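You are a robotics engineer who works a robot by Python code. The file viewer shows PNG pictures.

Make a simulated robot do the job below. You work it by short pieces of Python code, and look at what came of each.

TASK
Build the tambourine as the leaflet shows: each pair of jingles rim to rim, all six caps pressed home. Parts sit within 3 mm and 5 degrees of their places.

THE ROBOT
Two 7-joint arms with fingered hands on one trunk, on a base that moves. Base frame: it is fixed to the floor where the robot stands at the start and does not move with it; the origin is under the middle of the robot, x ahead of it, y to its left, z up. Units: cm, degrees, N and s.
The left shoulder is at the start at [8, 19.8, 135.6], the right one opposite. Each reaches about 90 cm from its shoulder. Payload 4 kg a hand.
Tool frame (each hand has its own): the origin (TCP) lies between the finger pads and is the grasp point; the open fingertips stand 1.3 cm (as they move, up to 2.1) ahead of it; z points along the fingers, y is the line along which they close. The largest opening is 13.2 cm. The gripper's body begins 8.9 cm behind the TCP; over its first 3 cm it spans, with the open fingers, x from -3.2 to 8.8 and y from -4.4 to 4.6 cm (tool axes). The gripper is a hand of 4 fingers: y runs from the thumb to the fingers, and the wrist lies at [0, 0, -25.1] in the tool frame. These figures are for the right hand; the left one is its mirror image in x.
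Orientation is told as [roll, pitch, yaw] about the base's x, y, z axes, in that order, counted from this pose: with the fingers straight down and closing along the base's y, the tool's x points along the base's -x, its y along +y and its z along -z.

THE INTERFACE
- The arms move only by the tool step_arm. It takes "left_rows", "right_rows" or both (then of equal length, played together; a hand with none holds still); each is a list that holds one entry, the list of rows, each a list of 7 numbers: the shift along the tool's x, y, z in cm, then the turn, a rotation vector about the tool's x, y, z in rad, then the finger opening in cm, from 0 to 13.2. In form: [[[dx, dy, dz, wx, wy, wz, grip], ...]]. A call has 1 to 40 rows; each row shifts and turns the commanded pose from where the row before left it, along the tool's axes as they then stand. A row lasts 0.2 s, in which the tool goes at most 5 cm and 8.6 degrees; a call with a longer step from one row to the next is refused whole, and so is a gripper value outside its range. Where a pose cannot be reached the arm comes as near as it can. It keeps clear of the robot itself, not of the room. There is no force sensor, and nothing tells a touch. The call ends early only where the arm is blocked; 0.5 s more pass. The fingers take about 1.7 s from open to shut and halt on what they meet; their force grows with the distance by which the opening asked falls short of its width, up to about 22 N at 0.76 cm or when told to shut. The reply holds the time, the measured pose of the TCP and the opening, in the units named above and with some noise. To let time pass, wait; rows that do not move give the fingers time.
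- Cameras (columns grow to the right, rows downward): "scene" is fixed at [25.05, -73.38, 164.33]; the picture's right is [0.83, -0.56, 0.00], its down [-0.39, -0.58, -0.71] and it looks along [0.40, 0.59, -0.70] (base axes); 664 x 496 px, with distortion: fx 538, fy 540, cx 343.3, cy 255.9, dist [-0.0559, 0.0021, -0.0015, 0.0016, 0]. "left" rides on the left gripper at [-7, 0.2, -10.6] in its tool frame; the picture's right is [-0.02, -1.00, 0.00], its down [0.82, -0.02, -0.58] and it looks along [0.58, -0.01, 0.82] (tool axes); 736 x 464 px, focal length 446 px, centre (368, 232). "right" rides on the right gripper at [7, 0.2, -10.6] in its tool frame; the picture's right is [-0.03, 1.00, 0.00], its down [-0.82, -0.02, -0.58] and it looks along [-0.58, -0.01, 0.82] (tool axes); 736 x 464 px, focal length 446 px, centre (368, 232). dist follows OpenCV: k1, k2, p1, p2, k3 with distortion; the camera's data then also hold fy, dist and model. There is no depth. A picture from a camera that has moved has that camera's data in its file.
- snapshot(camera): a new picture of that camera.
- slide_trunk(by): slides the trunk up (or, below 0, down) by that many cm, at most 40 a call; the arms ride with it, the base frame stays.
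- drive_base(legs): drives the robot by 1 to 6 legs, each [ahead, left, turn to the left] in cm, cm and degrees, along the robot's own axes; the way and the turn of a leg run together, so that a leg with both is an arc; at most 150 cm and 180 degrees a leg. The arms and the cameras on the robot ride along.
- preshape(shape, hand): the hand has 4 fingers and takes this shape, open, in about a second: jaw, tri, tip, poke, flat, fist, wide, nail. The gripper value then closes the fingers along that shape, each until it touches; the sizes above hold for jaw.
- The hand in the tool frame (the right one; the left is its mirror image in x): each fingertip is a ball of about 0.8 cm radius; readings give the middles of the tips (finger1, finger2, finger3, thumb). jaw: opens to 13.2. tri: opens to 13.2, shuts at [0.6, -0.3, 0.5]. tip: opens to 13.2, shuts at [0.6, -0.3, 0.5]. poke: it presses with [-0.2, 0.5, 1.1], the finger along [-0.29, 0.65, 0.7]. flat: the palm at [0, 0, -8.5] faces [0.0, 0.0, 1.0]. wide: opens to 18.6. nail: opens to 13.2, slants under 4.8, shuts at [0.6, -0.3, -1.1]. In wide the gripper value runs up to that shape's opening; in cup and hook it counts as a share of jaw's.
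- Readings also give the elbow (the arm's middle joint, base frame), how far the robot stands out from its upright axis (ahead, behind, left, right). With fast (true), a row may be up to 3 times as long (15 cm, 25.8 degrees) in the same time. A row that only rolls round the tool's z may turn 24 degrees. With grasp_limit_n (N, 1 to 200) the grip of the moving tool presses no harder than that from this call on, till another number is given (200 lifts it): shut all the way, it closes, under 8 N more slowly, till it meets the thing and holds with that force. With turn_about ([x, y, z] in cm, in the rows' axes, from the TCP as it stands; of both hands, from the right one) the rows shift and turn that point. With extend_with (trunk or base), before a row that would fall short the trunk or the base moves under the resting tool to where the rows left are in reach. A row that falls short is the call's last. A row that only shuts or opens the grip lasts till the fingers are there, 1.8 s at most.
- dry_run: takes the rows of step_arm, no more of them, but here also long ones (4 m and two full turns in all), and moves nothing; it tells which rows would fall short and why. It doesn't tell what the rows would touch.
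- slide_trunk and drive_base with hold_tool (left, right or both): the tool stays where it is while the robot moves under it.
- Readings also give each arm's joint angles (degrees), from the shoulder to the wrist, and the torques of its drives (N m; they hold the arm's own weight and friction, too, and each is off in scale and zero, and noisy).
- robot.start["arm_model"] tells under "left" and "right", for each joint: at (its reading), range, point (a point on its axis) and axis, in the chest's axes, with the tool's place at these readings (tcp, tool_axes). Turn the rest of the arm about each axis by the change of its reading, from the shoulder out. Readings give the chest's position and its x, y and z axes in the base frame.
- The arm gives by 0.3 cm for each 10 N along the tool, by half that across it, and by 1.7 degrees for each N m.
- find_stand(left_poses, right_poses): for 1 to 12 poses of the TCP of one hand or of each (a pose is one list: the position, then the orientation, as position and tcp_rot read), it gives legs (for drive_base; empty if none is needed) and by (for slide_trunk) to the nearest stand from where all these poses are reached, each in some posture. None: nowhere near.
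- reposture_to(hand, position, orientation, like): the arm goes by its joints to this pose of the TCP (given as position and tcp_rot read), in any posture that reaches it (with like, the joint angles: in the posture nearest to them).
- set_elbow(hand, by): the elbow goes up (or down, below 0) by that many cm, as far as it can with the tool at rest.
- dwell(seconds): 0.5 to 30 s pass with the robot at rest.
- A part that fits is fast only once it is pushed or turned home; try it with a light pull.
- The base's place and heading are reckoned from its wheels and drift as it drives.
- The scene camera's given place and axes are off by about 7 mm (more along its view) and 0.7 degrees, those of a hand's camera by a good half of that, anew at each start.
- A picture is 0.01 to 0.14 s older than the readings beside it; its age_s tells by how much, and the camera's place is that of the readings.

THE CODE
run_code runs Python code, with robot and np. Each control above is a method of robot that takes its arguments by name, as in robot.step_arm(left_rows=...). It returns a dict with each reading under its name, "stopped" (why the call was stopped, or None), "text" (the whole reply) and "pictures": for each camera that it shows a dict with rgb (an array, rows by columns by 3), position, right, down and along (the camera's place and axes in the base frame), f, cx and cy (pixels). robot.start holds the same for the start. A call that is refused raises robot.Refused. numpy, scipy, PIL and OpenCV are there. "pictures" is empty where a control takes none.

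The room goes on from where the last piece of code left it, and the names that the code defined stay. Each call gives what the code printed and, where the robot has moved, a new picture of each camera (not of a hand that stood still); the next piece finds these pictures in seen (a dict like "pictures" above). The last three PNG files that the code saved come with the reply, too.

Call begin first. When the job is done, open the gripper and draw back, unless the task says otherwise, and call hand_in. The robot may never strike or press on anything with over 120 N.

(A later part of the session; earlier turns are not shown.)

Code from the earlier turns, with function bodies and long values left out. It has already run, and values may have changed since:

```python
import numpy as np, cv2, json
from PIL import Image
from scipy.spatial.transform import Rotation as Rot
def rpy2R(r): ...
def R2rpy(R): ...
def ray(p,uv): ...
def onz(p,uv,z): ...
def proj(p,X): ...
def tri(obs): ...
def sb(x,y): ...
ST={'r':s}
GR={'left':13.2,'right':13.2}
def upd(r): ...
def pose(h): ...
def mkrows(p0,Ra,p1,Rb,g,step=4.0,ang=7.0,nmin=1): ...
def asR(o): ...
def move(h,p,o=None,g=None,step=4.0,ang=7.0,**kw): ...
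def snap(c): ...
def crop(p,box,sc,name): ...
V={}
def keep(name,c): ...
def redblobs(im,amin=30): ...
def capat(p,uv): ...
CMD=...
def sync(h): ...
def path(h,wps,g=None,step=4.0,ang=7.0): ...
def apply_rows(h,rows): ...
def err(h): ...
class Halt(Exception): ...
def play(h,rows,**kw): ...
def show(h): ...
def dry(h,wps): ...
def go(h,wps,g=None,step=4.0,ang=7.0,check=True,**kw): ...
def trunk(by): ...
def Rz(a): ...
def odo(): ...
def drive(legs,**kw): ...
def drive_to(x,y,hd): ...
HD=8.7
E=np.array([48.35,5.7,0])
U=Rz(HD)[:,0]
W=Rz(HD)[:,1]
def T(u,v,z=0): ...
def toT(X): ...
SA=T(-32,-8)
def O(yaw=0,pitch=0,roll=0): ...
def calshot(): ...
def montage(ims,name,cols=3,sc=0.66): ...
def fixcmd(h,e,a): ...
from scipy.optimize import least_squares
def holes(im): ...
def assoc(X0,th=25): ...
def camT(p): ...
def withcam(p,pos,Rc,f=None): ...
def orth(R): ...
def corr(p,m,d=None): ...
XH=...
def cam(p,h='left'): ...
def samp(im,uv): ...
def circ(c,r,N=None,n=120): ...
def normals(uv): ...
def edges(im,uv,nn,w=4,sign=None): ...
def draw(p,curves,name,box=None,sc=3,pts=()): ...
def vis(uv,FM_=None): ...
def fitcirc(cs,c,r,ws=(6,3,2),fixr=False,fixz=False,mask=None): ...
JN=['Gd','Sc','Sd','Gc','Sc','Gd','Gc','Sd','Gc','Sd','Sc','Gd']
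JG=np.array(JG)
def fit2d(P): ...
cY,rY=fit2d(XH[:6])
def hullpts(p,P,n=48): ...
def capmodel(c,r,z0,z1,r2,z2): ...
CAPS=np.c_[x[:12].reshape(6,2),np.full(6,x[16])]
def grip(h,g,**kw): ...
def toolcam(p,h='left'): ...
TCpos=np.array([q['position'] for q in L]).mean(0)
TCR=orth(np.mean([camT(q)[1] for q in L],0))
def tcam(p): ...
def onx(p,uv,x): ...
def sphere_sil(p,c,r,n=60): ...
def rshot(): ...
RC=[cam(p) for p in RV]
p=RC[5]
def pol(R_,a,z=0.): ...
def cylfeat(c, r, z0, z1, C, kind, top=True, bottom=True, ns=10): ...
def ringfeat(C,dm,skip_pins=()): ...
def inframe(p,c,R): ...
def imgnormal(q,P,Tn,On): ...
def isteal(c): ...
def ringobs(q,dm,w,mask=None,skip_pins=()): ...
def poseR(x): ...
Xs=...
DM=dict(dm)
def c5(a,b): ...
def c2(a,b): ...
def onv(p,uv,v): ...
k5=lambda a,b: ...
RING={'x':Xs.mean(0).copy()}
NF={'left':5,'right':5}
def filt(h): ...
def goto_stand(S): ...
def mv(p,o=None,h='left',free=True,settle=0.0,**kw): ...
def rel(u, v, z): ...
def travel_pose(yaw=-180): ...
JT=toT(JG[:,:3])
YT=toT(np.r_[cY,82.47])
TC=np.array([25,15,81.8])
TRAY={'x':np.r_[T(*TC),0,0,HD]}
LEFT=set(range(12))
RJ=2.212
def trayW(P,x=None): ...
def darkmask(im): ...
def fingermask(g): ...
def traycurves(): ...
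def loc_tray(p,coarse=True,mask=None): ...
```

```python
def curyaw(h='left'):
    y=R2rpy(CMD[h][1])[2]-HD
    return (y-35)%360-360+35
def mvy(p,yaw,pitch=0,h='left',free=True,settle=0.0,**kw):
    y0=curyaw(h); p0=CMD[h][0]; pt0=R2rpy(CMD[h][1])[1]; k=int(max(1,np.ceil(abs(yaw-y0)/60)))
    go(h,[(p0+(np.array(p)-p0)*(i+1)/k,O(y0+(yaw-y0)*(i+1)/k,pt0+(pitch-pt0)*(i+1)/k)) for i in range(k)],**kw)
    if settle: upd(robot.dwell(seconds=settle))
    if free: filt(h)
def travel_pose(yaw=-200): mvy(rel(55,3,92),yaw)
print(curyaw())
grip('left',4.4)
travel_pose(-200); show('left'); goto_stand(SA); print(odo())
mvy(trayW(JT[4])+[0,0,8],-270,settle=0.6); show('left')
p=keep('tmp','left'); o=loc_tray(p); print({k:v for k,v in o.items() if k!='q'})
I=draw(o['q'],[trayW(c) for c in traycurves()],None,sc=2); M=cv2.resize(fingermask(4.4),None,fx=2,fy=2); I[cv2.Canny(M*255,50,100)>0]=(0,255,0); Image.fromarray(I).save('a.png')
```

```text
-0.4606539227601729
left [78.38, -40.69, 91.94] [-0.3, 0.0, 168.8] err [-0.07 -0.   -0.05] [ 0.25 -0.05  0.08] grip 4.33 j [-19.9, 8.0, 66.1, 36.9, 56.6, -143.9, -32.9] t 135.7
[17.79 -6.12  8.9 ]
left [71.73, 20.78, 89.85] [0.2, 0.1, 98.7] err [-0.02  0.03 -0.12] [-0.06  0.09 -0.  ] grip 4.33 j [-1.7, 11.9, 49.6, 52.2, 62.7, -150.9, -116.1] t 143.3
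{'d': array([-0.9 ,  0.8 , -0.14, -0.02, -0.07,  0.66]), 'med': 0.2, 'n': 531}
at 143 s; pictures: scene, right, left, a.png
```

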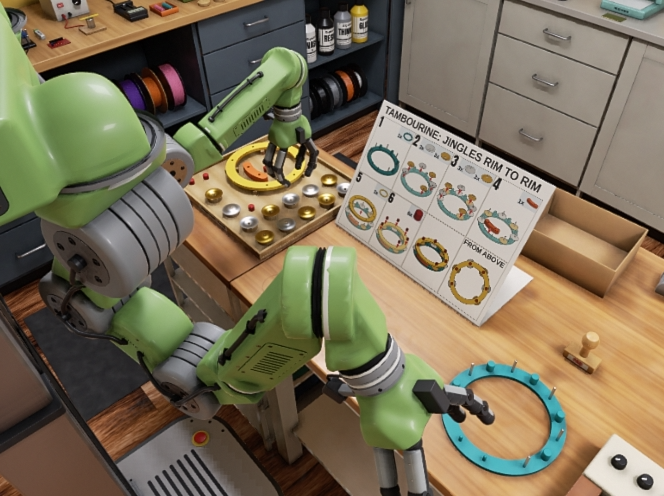

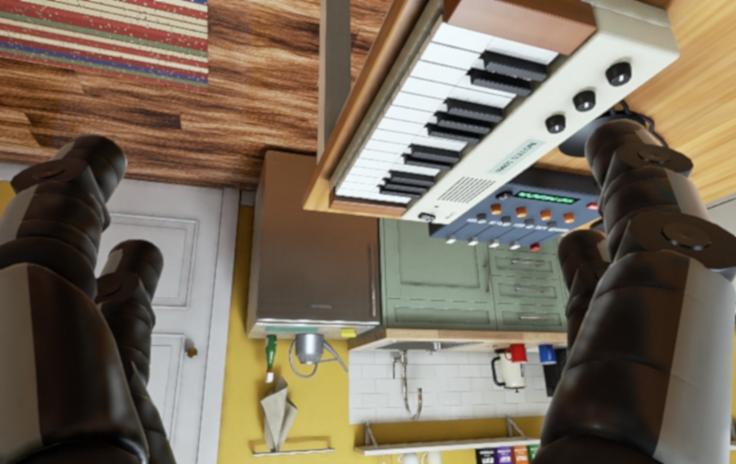

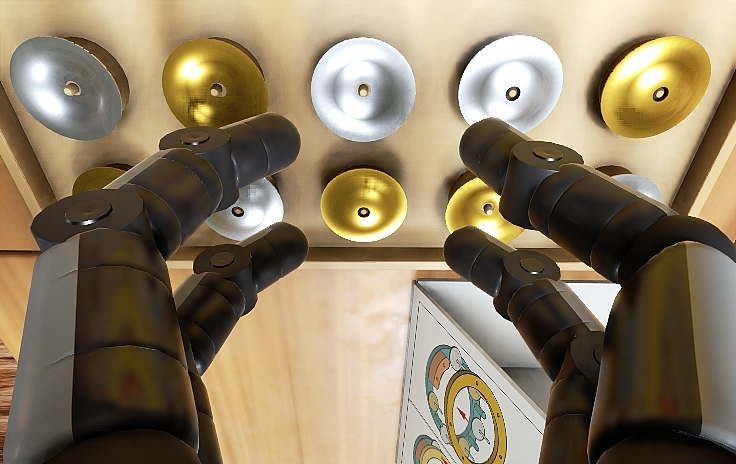

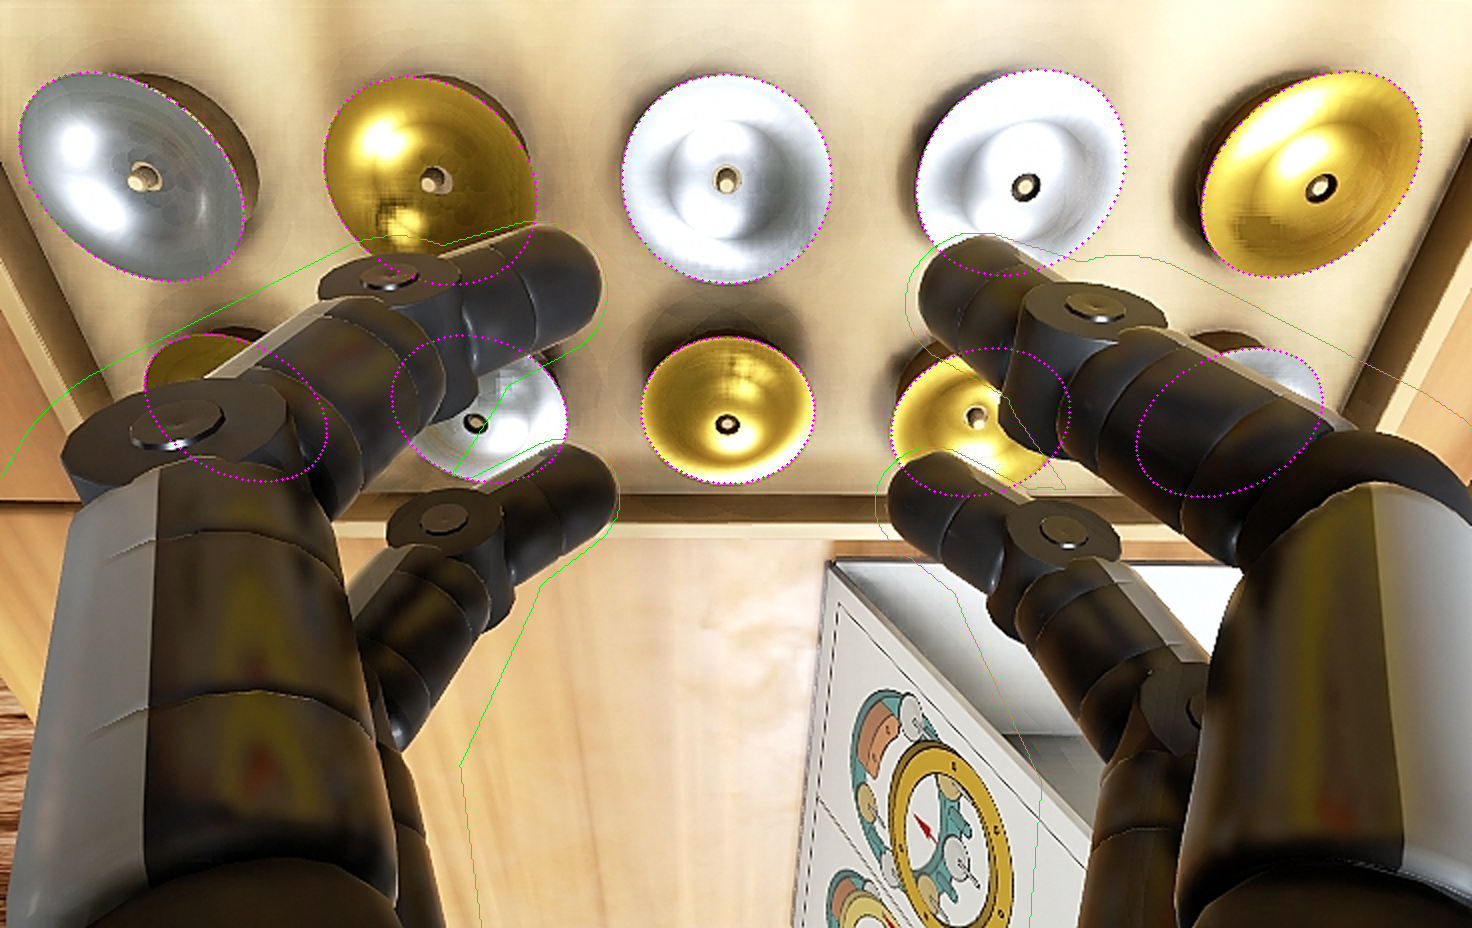

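```python
RT=toT(RING['x'][:3]); RA=RING['x'][5]-HD; print(RT,RA)
def setframe(c,ang,Pt):
    global HD,U,W,E
    HD=float(ang); U=Rz(HD)[:,0]; W=Rz(HD)[:,1]; E=np.r_[(c-Pt[0]*U-Pt[1]*W)[:2],0]
def anchor_tray():
    setframe(TRAY['x'][:3],TRAY['x'][5],TC); RING['x']=np.r_[T(*RT),0,0,HD+RA]
def anchor_ring():
    setframe(RING['x'][:3],RING['x'][5]-RA,RT); TRAY['x']=np.r_[T(*TC),0,0,HD]
anchor_tray()
def to_tool(q,X):
    pos,Rc=camT(q); return TCpos+((np.asarray(X)-pos)@Rc)@TCR.T
def dir_tool(q,d): return TCR@(camT(q)[1].T@np.asarray(d))
def nudge(d,w=(0,0,0),n=1,settle=0.5,h='left',**kw):
    d=np.array(d,float); w=np.array(w,float); n=int(max(n,np.ceil(np.linalg.norm(d)/2.5),np.ceil(np.linalg.norm(w)/0.1)))
    p,R=CMD[h]; rows=mkrows(p,R,p+R@d,R@Rot.from_rotvec(w).as_matrix(),GR[h],nmin=n)
    play(h,rows,**kw)
    if settle: upd(robot.dwell(seconds=settle))
def look(): return keep('tmp','left')
def tray_err(P,coarse=False):
    p=look(); o=loc_tray(p,coarse); t=to_tool(o['q'],trayW(P)); print('  tgt in tool',t,'med',o['med'],'n',o['n'],'down',dir_tool(o['q'],[0,0,-1])); return t,o
j=4
t=to_tool(o['q'],trayW(JT[j])); print(t)
nudge(t-[0,0,2.5]); t,o=tray_err(JT[j])
nudge(t-[0,0,0.5],n=3); t,o=tray_err(JT[j]); show('left')
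```

```text
[ 16.41 -57.04  80.7 ] 1.8783728795757249
[-0.9   0.49  7.86]
  tgt in tool [0.   0.1  2.63] med 0.27 n 310 down [-0. -0.  1.]
  tgt in tool [-0.1   0.02  0.41] med 0.24 n 301 down [-0. -0.  1.]
left [71.01, 21.52, 82.71] [0.3, 0.1, 98.5] err [-0.01 -0.01  0.22] [-0.08  0.19 -0.2 ] grip 4.33 j [-0.8, 11.3, 38.3, 55.2, 49.0, -132.8, -130.7] t 146.3
at 146 s; pictures: scene, left
```

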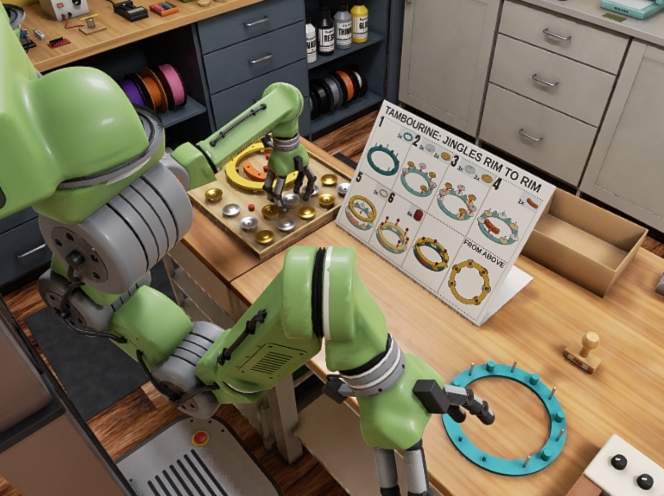

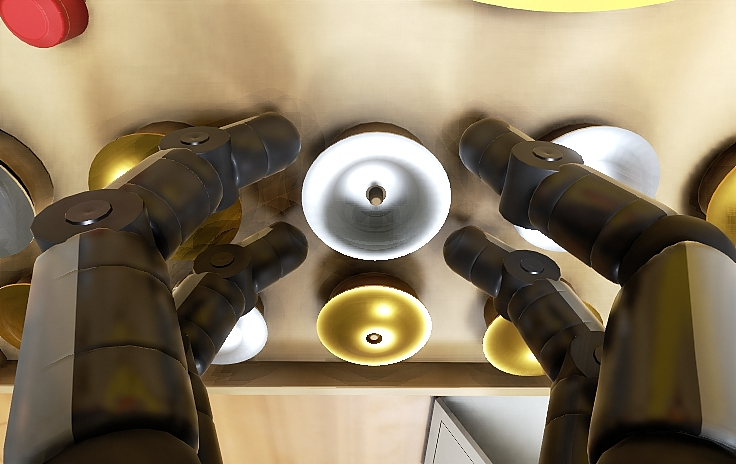

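```python
def fit_jingle(p,kind,x0=None,g=3.2,ws=(8,4,2,2),dbg=None):
    q=tcam(p); im=p['rgb']; mask=fingermask(g)
    x=np.array([0,0,0.5,0,0.]) if x0 is None else np.array(x0,float)
    def N(y): return Rot.from_rotvec(np.radians([y[3],y[4],0])).apply([0,0,1.])
    for w in ws:
        uv=proj(q,circ(x[:3],RJ,N(x),180)); nn=normals(uv); e,g_=edges(im,uv,nn,w); ok=(g_>6)&vis(uv,mask)
        def f(y): return np.r_[((proj(q,circ(y[:3],RJ,N(y),180))-e)*nn).sum(1)[ok],y[3]/6,y[4]/6]
        so=least_squares(f,x,loss='cauchy',f_scale=0.6 if w<6 else 2); x=so.x
    hz=0.49 if kind=='c' else -0.49
    hole=x[:3]+N(x)*hz
    if dbg is not None: dbg.append(draw(q,[circ(x[:3],RJ,N(x),60),circ(hole,0.3,N(x),12)],None,(270,90,490,290),3,pts=e[ok]))
    return dict(x=x,hole=hole,N=N(x),med=round(float(np.median(abs(so.fun))),2),n=int(ok.sum()))
nudge([-0.08,0,-0.05])
dbg=[]; p=look(); print(fit_jingle(p,'c',g=4.4,dbg=dbg))
r=grip('left',0,grasp_limit_n=6); r=upd(robot.dwell(seconds=0.6)); print(r['left_grip_width'],r['left_fingertips'])
p=look(); print(fit_jingle(p,'c',dbg=dbg))
Image.fromarray(np.hstack(dbg)).save('a.png')
```

```text
{'x': array([-0.  , -0.03,  0.43,  0.41,  0.39]), 'hole': array([ 0.  , -0.03,  0.92]), 'N': array([ 0.01, -0.01,  1.  ]), 'med': 0.13, 'n': 180}
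1.81 [[-1.79, 1.34, 0.29], [1.78, 1.43, 0.44], [1.84, -1.34, 0.45], [-1.83, -1.49, 0.43]]
{'x': array([ 0.14, -0.09,  0.61,  0.6 , -2.94]), 'hole': array([ 0.12, -0.1 ,  1.1 ]), 'N': array([-0.05, -0.01,  1.  ]), 'med': 0.44, 'n': 52}
at 149 s; pictures: scene, left, a.png
```

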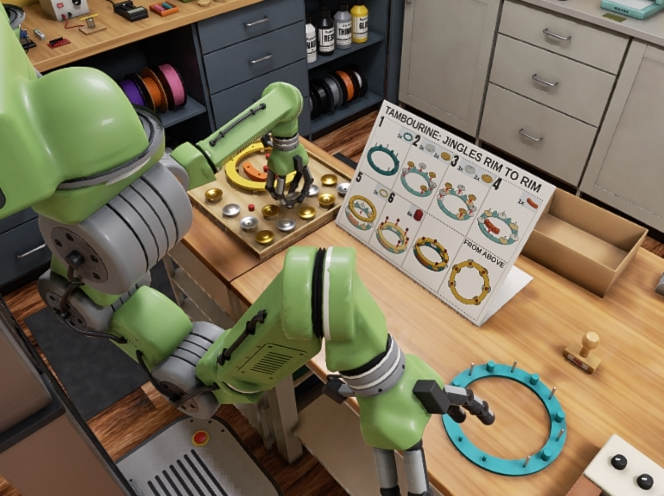

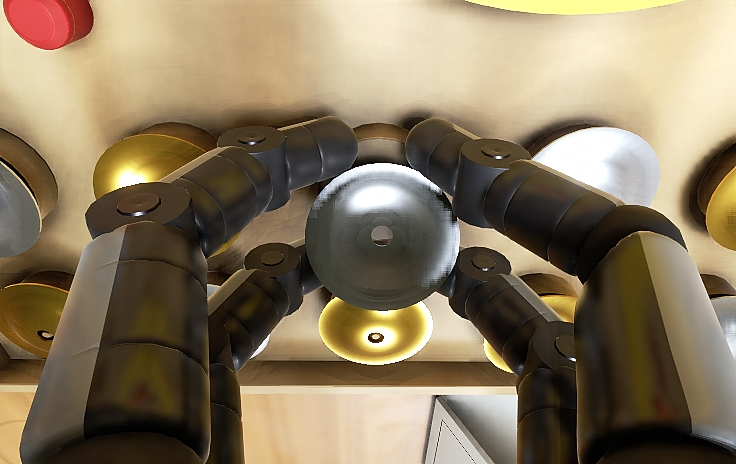

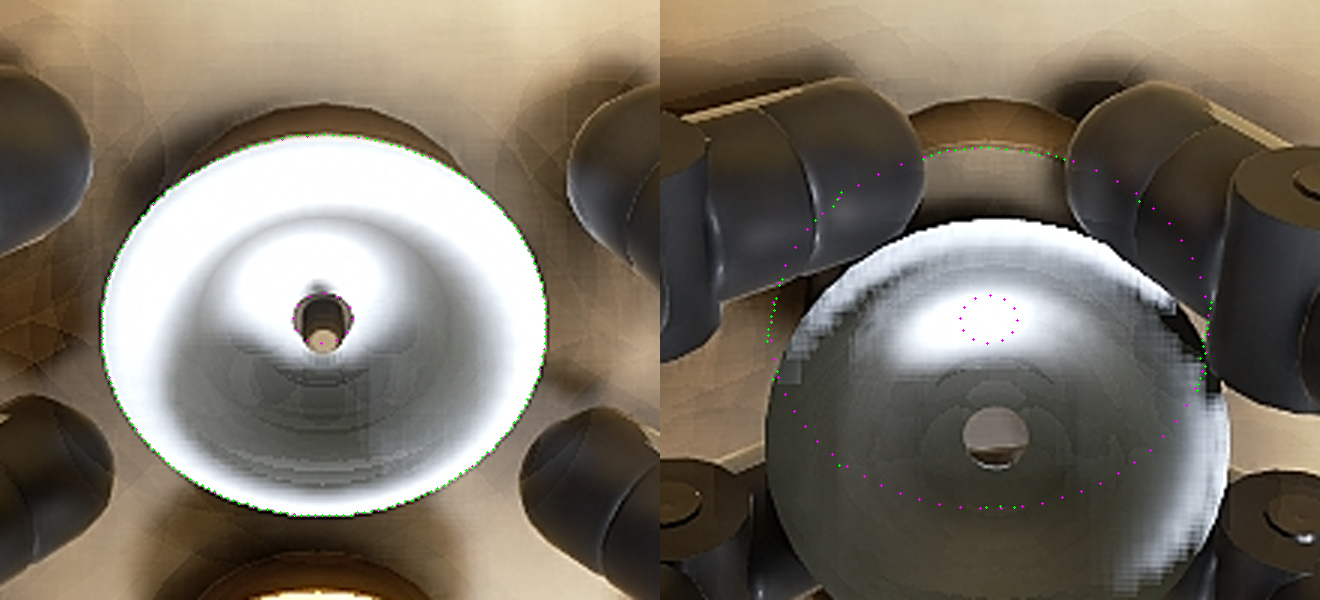

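```python
V['pop']=p
q=tcam(p)
pts=np.array([(305,235),(382,163),(460,235),(382,310),(327,183),(437,183),(327,289),(437,289)],float)
def N_(y): return Rot.from_rotvec(np.radians([y[3],y[4],0])).apply([0,0,1.])
for t0 in (-25,0,25,50):
    def f(y):
        uv=proj(q,circ(y[:3],RJ,N_(y),720)); return np.r_[np.linalg.norm(uv[None]-pts[:,None],axis=2).min(1),(proj(q,y[:3]+0.49*N_(y))-[381.5,235.5])]
    so=least_squares(f,[0,0,-0.6,0,t0]); print(so.x,so.cost)
dbg=[]; o=fit_jingle(p,'c',x0=so.x,g=1.2,ws=(4,2,2),dbg=dbg); print(o); Image.fromarray(dbg[0]).save('a.png')
crop(seen['scene'],(255,160,335,230),12,'b.png')
```

```text
[ 0.47 -0.15 -0.73  2.11 18.63] 1.3204263010629267
[ 0.45 -0.15 -0.77  1.71 17.6 ] 1.4049063145711118
[ 0.47 -0.15 -0.74  2.15 18.46] 1.3171788140804417
[ 0.29 -0.15 -0.59  2.4  53.27] 2.70603586779268
{'x': array([ 0.35, -0.14, -0.54,  2.86, 52.67]), 'hole': array([ 0.74, -0.16, -0.24]), 'N': array([ 0.79, -0.04,  0.61]), 'med': 0.14, 'n': 95}
at 149 s; pictures: a.png, b.png
```

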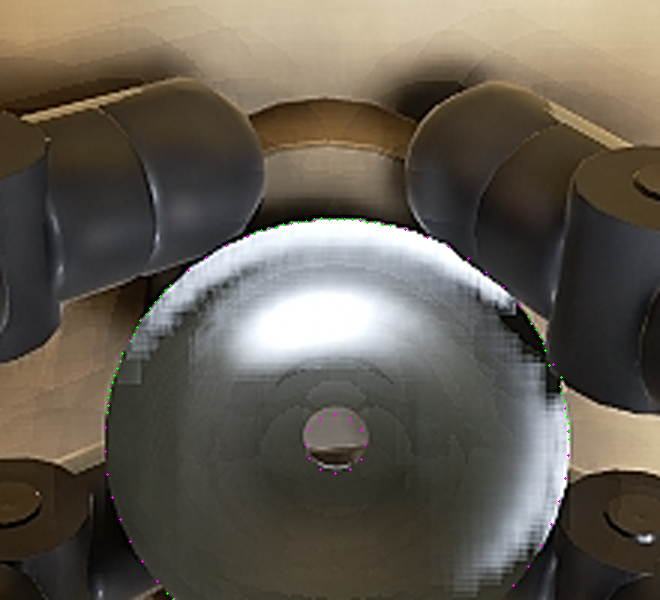

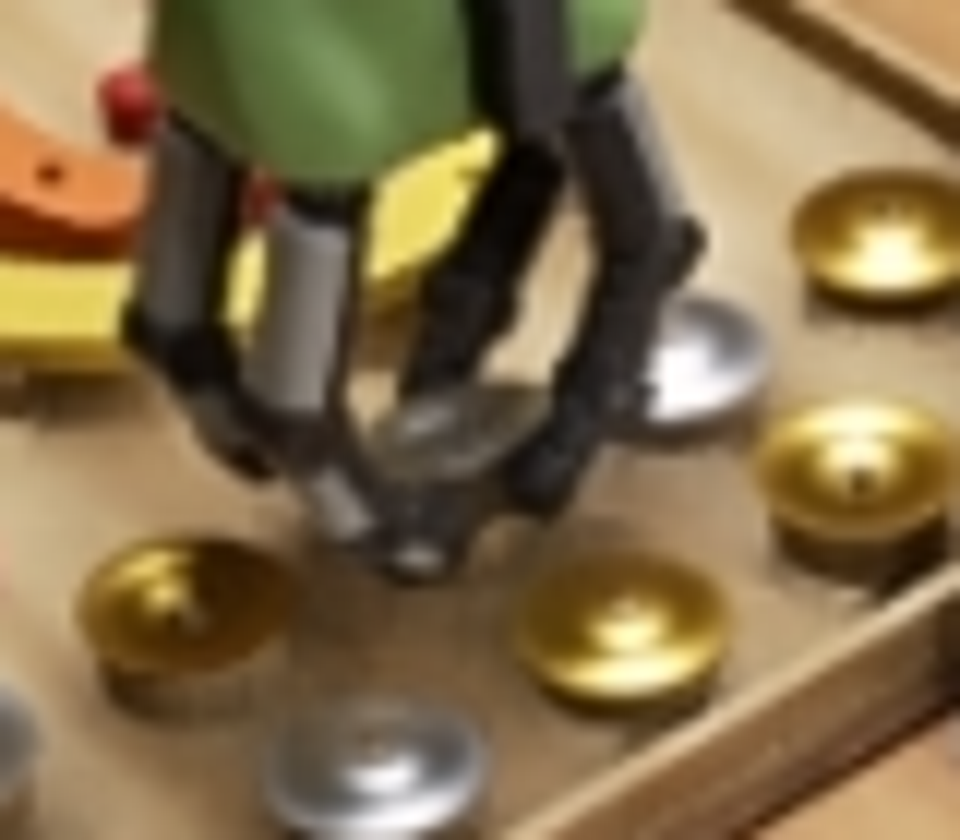

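```python
def cr(p,box=(250,90,510,320),sc=2): 
    x0,y0,x1,y1=box; return cv2.resize(p['rgb'][y0:y1,x0:x1],None,fx=sc,fy=sc,interpolation=cv2.INTER_CUBIC)
ims=[]
for g in (1.5,1.9,2.25):
    r=grip('left',g); r=upd(robot.dwell(seconds=0.5)); print(g,r['left_grip_width'],r['left_fingertips']); p=look(); ims.append(cr(p))
montage(ims,'a.png',3,1)
```

```text
1.5 1.81 [[-1.79, 1.34, 0.29], [1.78, 1.43, 0.44], [1.84, -1.34, 0.45], [-1.83, -1.49, 0.43]]
1.9 1.91 [[-1.78, 1.71, 0.46], [1.86, 1.75, 0.49], [1.89, -1.83, 0.58], [-1.95, -1.73, 0.53]]
2.25 2.21 [[-1.85, 1.79, 0.49], [1.81, 1.82, 0.46], [1.77, -1.9, 0.59], [-1.91, -1.86, 0.43]]
at 152 s; pictures: scene, left, a.png
```

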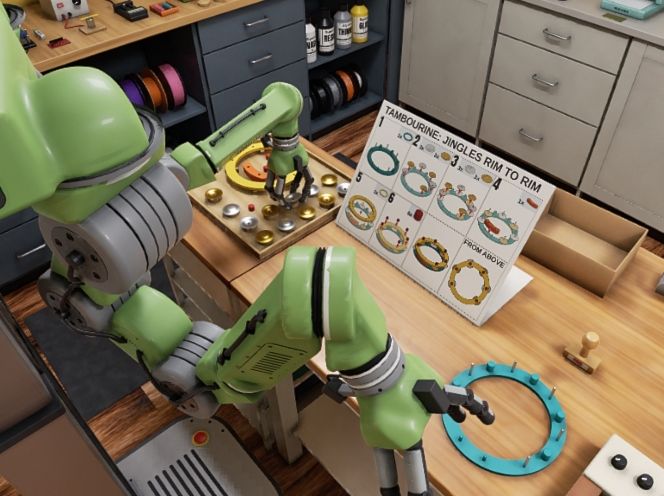

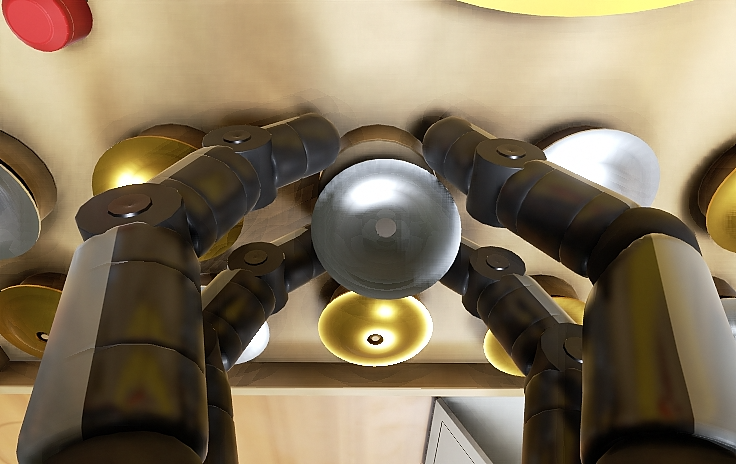

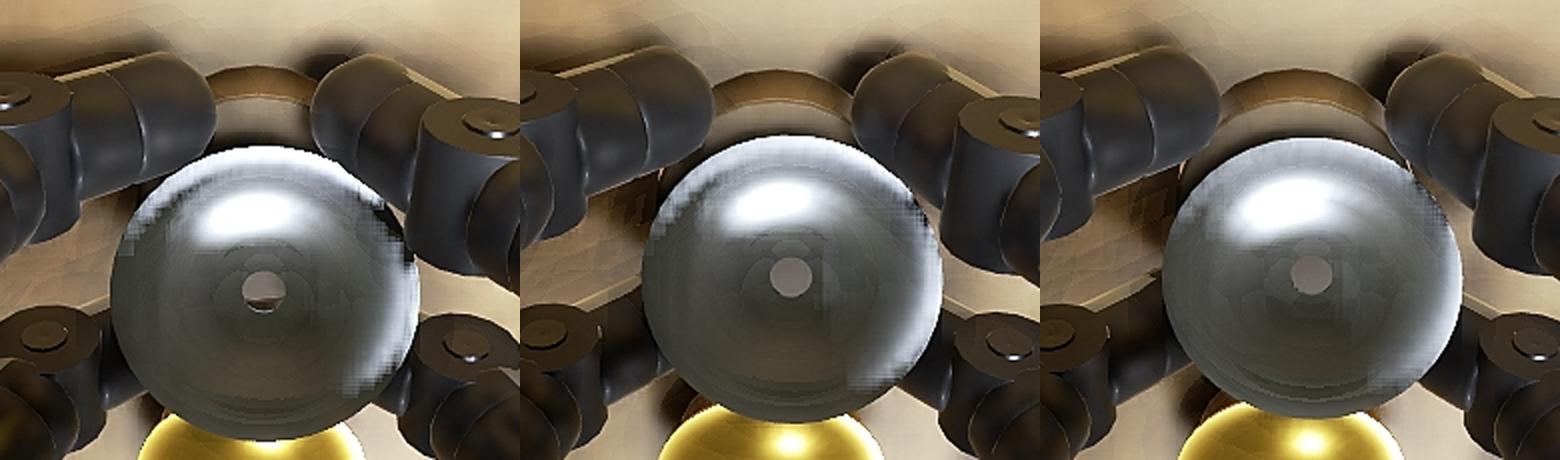

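```python
def fit_jingle(p,kind,x0=None,g=3.2,ws=(8,4,2,2),dbg=None,usemask=True):
    q=tcam(p); im=p['rgb']; mask=fingermask(g) if usemask else np.zeros((464,736),np.uint8)
    x=np.array([0,0,0.5,0,0.]) if x0 is None else np.array(x0,float)
    for w in ws:
        uv=proj(q,circ(x[:3],RJ,N_(x),180)); nn=normals(uv); e,g_=edges(im,uv,nn,w); ok=(g_>5)&vis(uv,mask)
        def f(y): return np.r_[((proj(q,circ(y[:3],RJ,N_(y),180))-e)*nn).sum(1)[ok],y[3]/10,y[4]/10]
        so=least_squares(f,x,loss='cauchy',f_scale=0.6 if w<6 else 2); x=so.x
    hz=0.49 if kind=='c' else -0.49
    hole=x[:3]+N_(x)*hz
    if dbg is not None: dbg.append(draw(q,[circ(x[:3],RJ,N_(x),60),circ(hole,0.3,N_(x),12)],None,(270,90,490,320),2.5,pts=e[ok]))
    return dict(x=x,hole=hole,med=round(float(np.median(abs(so.fun))),2),n=int(ok.sum()))
LEFT.discard(4)
dbg=[]; oj=fit_jingle(p,'c',x0=[0.4,-0.25,-0.5,0,12],dbg=dbg,usemask=False); print(oj); Image.fromarray(dbg[0]).save('a.png')
t,o=tray_err(JT[4])
```

```text
{'x': array([ 0.56, -0.25, -0.26,  5.33, 14.69]), 'hole': array([ 0.68, -0.29,  0.21]), 'med': 0.14, 'n': 176}
  tgt in tool [-0.   -0.05  0.46] med 0.32 n 188 down [-0. -0.  1.]
at 152 s; pictures: a.png
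```

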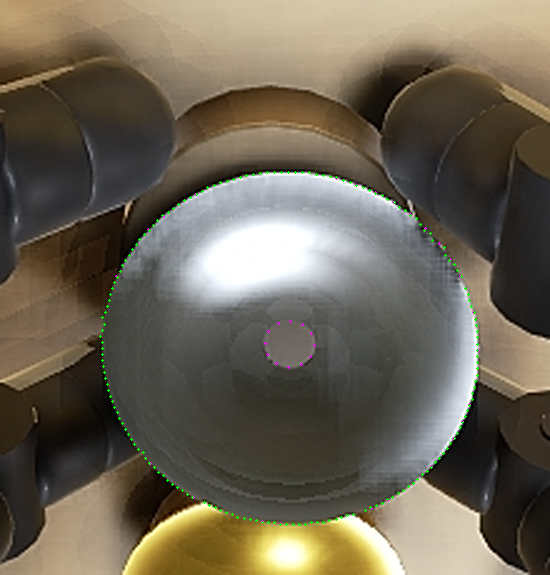

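```python
dbg=[]
nudge([0.35,-0.15,0],n=2); p=look(); oj=fit_jingle(p,'c',x0=oj['x']-[0.15,-0.05,0,0,0],dbg=dbg,usemask=False,ws=(12,8,4,2)); print(oj)
t,o=tray_err(JT[4]); Image.fromarray(np.hstack(dbg)).save('a.png')
```

```text
{'x': array([ 0.38, -0.17, -0.15,  4.01, 11.34]), 'hole': array([ 0.48, -0.2 ,  0.33]), 'med': 0.14, 'n': 174}
  tgt in tool [-0.35  0.01  0.53] med 0.32 n 190 down [-0.   -0.01  1.  ]
at 154 s; pictures: scene, left, a.png
```

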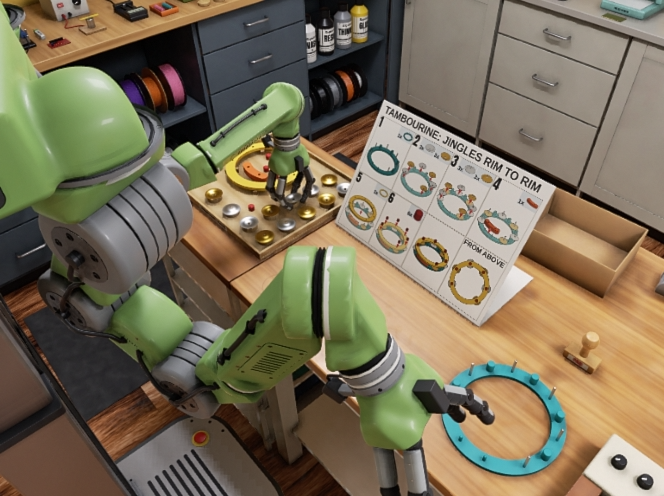

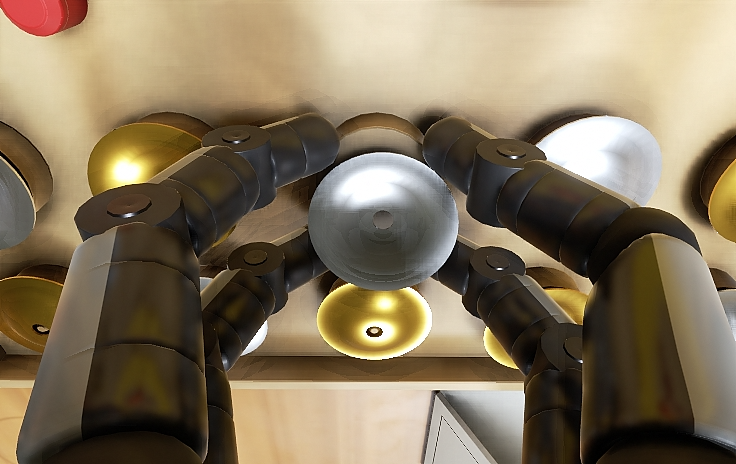

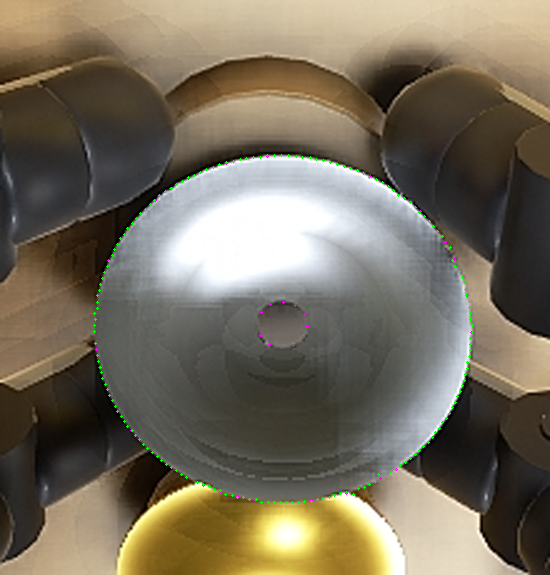

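```python
dbg=[]
nudge([0.1,0,-0.6],n=3); p=look(); oj=fit_jingle(p,'c',x0=oj['x'],dbg=dbg,usemask=False,ws=(12,8,4,2)); print(oj)
for g,dz in ((1.7,-0.15),(1.1,-0.15)):
    r=grip('left',g); r=upd(robot.dwell(seconds=0.5)); print(g,r['left_grip_width'],r['left_fingertips'])
    p=look(); oj=fit_jingle(p,'c',x0=oj['x']+[0,0,dz,0,0],dbg=dbg,usemask=False,ws=(12,8,4,2)); print(oj)
Image.fromarray(np.hstack(dbg)).save('a.png')
```

```text
{'x': array([ 0.38, -0.16, -0.15,  3.97, 11.4 ]), 'hole': array([ 0.48, -0.2 ,  0.33]), 'med': 0.15, 'n': 176}
1.7 1.6 [[-1.85, 1.47, 0.43], [1.84, 1.37, 0.44], [1.72, -1.41, 0.39], [-1.84, -1.48, 0.46]]
{'x': array([ 0.92, -0.2 ,  0.5 , 10.21,  3.56]), 'hole': array([ 0.95, -0.29,  0.99]), 'med': 0.45, 'n': 145}
1.1 0.97 [[-1.78, 0.96, 0.49], [1.73, 0.99, 0.38], [1.79, -1.03, 0.43], [-1.82, -1.1, 0.49]]
{'x': array([ 1.22, -0.2 ,  0.63, 12.3 ,  3.38]), 'hole': array([ 1.25, -0.31,  1.11]), 'med': 0.46, 'n': 145}
at 158 s; pictures: scene, left, a.png
```

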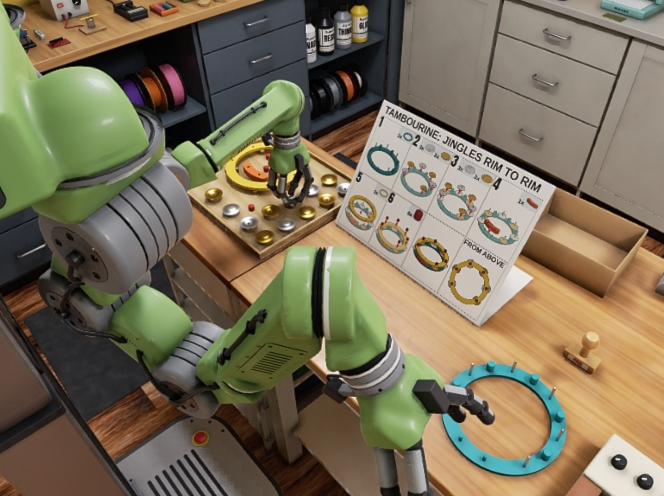

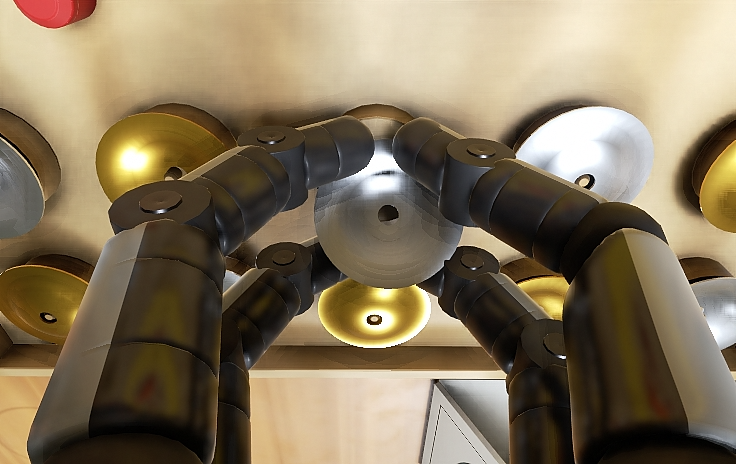

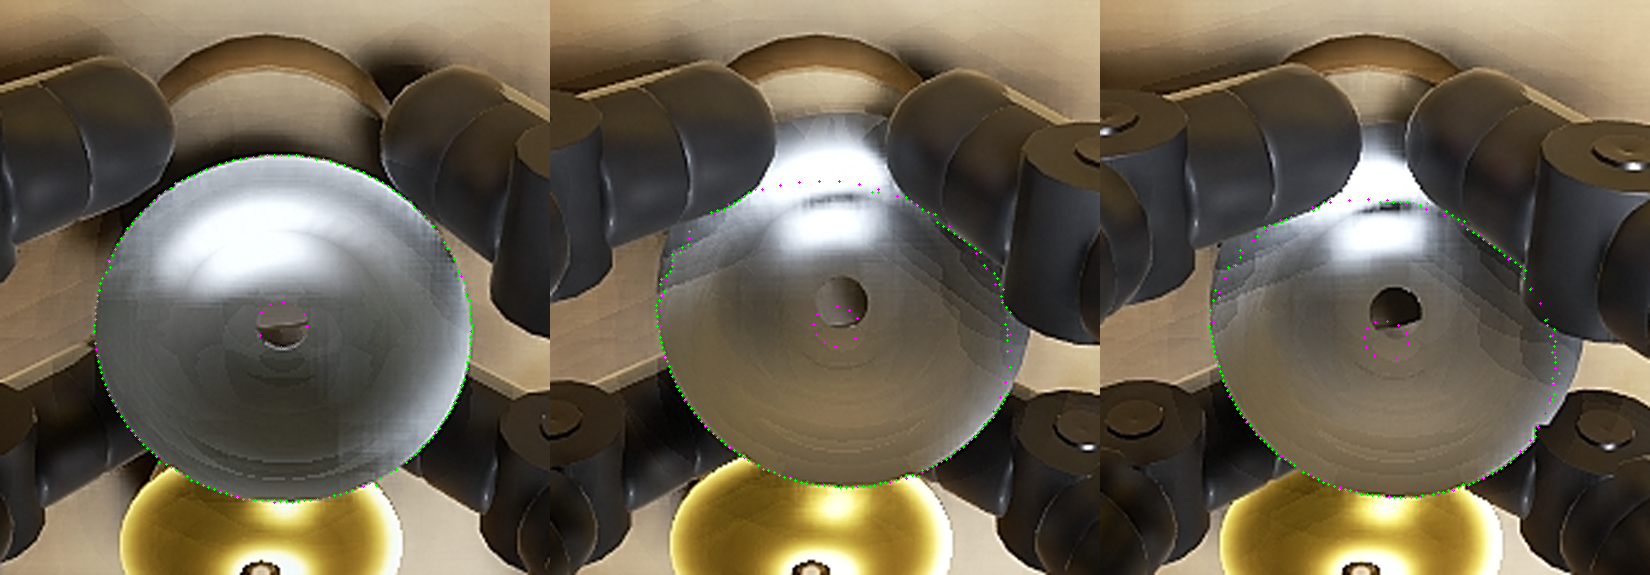

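```python
dbg=[]
q=tcam(p)
pts=np.array([(315,208),(388,139),(463,225),(390,289),(330,260),(435,272),(319,185)],float)
for t0 in (20,35,50):
    def f(y):
        uv=proj(q,circ(y[:3],RJ,N_(y),720)); return np.r_[np.linalg.norm(uv[None]-pts[:,None],axis=2).min(1),(proj(q,y[:3]+0.49*N_(y))-[388,215])]
    so=least_squares(f,[0,0,0,0,t0]); print(so.x,so.cost)
oj=fit_jingle(p,'c',x0=so.x,g=0.4,ws=(4,2,2),dbg=dbg); print(oj); Image.fromarray(dbg[0]).save('a.png')
t,o=tray_err(JT[4])
crop(seen['scene'],(255,160,335,230),10,'b.png')
```

```text
[ 0.16 -0.31  0.07  8.06 28.5 ] 1.4276129573397967
[ 0.09 -0.35  0.1   2.67 39.46] 1.1010973516034093
[ 0.11 -0.35  0.11  2.84 37.88] 1.0923647748660028
{'x': array([ 0.06, -0.36,  0.06,  0.34, 38.5 ]), 'hole': array([ 0.36, -0.36,  0.44]), 'med': 0.09, 'n': 36}
  tgt in tool [-0.44  0.01  1.05] med 0.34 n 213 down [-0.   -0.01  1.  ]
at 158 s; pictures: a.png, b.png
```

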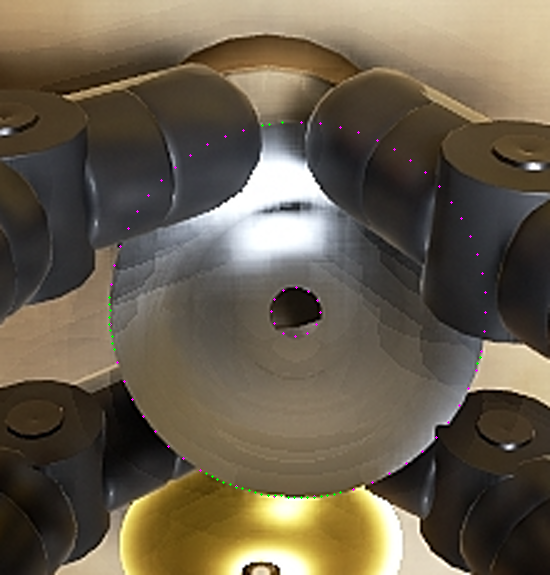

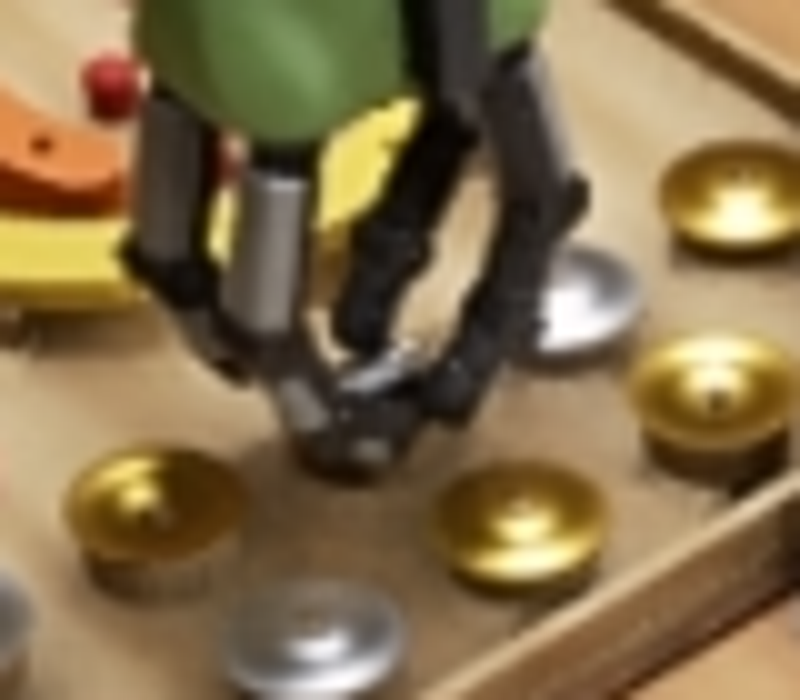

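```python
def fit2(p,x0,dbg,g=0.2):
    # rim edges + hole edges
    q=tcam(p); im=p['rgb']; mask=fingermask(g); mask[150:300,312:440][:]&=0; mask[:185]=fingermask(g)[:185]
    x=np.array(x0,float)
    def cur(y): return [circ(y[:3],RJ,N_(y),120),circ(y[:3]+0.49*N_(y),0.3,N_(y),40)]
    for w in (8,5,3,2):
        uvs=[proj(q,c) for c in cur(x)]; uv=np.vstack(uvs); nn=np.vstack([normals(u) for u in uvs]); e,g_=edges(im,uv,nn,w); ok=(g_>4)&vis(uv,mask)
        f=lambda y:np.r_[((proj(q,np.vstack(cur(y)))-e)*nn).sum(1)[ok],(y[3:]-x0[3:])/3]
        so=least_squares(f,x,loss='cauchy',f_scale=0.6 if w<6 else 2); x=so.x
    dbg.append(draw(q,cur(x),None,(270,90,490,320),2.5))
    return dict(x=x,hole=x[:3]+0.49*N_(x),med=round(float(np.median(abs(so.fun))),2))
dbg=[]
for d in ([-0.4,0.2,0],[-0.4,0.15,0]):
    nudge(d,n=3); t,o=tray_err(JT[4]); oj=fit2(V['tmp'],oj['x'],dbg); print(oj)
Image.fromarray(np.hstack(dbg)).save('a.png')
```

```text
tgt in tool [-0.03 -0.1   1.06] med 0.32 n 239 down [-0. -0.  1.]
{'x': array([ 0.04, -0.37,  0.13,  4.24, 39.79]), 'hole': array([ 0.36, -0.4 ,  0.5 ]), 'med': 0.26}
  tgt in tool [ 0.23 -0.33  1.07] med 0.29 n 239 down [-0. -0.  1.]
{'x': array([ 0.15, -0.51,  0.13,  7.96, 39.73]), 'hole': array([ 0.46, -0.57,  0.5 ]), 'med': 0.2}
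at 161 s; pictures: scene, left, a.png
```

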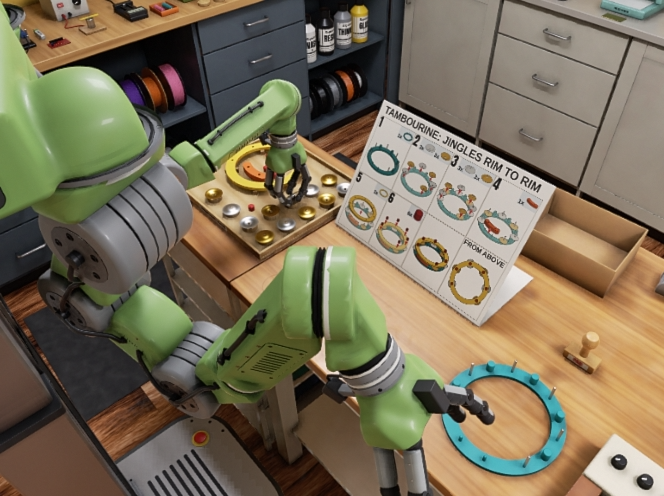

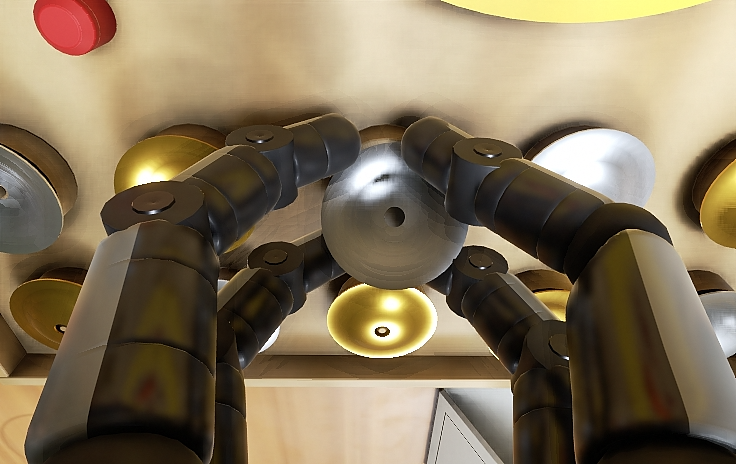

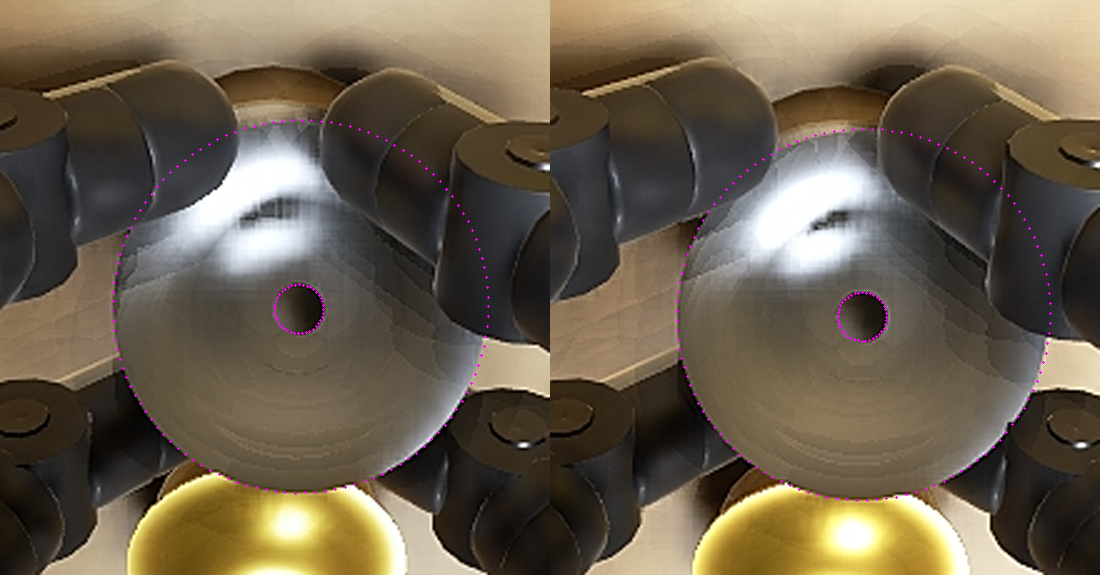

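```python
print(ST['r']['left_grip_width'],ST['r']['left_fingertips'])
dbg=[]
for d in ([-0.35,0.3,0.1],):
    nudge(d,n=3); t,o=tray_err(JT[4]); oj=fit2(V['tmp'],oj['x'],dbg); print(oj)
print(ST['r']['left_grip_width'],ST['r']['left_fingertips'])
Image.fromarray(np.hstack(dbg)).save('a.png')
```

```text
1.06 [[-1.77, 1.32, 0.47], [1.75, 1.24, 0.57], [1.78, -1.32, 0.42], [-1.85, -1.23, 0.49]]
  tgt in tool [ 0.67 -0.6   1.09] med 0.32 n 203 down [-0.   -0.01  1.  ]
{'x': array([ 0.09, -0.6 ,  0.24,  9.48, 39.58]), 'hole': array([ 0.4 , -0.67,  0.61]), 'med': 0.24}
1.07 [[-1.77, 1.32, 0.47], [1.75, 1.24, 0.57], [1.78, -1.32, 0.42], [-1.8, -1.39, 0.53]]
at 162 s; pictures: scene, left, a.png
```

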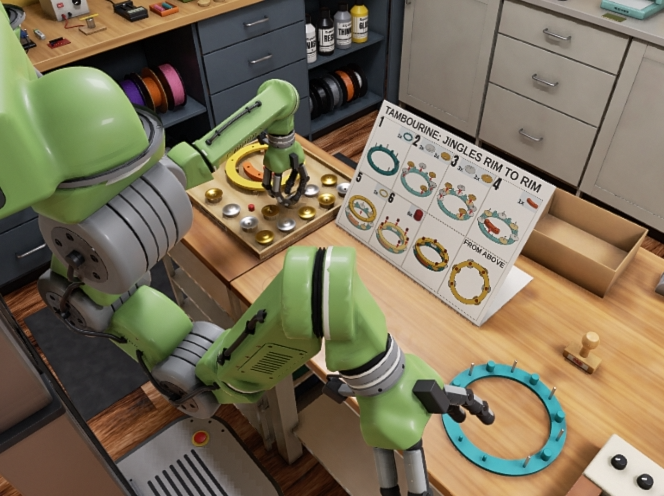

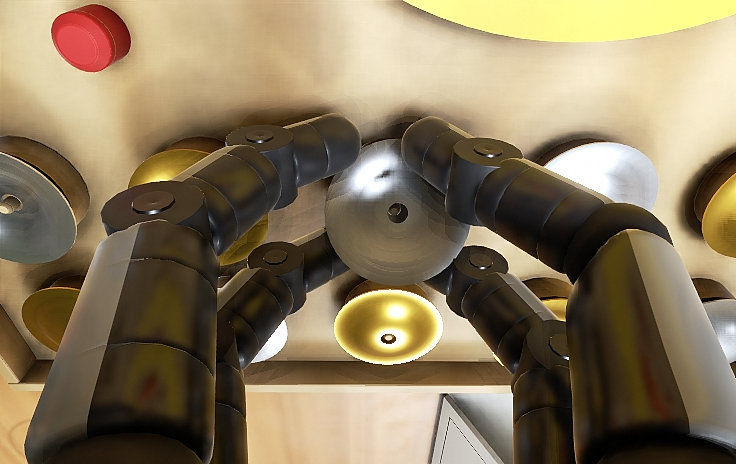

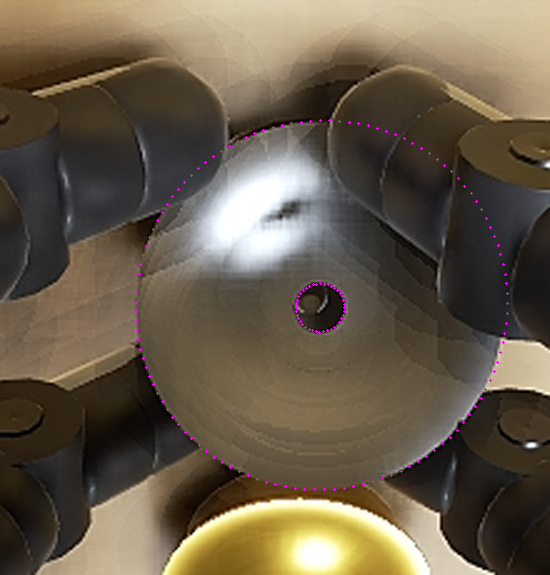

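```python
nudge([0.05,0.0,0.2],n=2); ims=[cr(look())]
for g in (1.7,2.3,2.9,3.5,4.4):
    r=grip('left',g,grasp_limit_n=200); r=upd(robot.dwell(seconds=0.5)); print(g,r['left_grip_width'],r['left_fingertips']); p=look(); ims.append(cr(p))
montage(ims,'a.png',3,1)
```

```text
1.7 1.69 [[-1.82, 1.62, 0.45], [1.86, 1.68, 0.46], [1.82, -1.69, 0.46], [-1.77, -1.61, 0.47]]
2.3 2.25 [[-1.82, 1.85, 0.56], [1.8, 1.84, 0.48], [1.77, -2.17, 0.54], [-1.82, -1.88, 0.58]]
2.9 2.82 [[-1.75, 2.19, 0.6], [1.86, 2.27, 0.47], [1.82, -2.2, 0.54], [-1.84, -2.13, 0.53]]
3.5 3.38 [[-1.81, 2.55, 0.67], [1.84, 2.58, 0.48], [1.82, -2.55, 0.53], [-1.83, -2.42, 0.51]]
4.4 4.25 [[-1.74, 3.04, 0.57], [1.81, 3.02, 0.57], [1.73, -2.99, 0.58], [-1.74, -3.01, 0.62]]
at 171 s; pictures: scene, left, a.png
```

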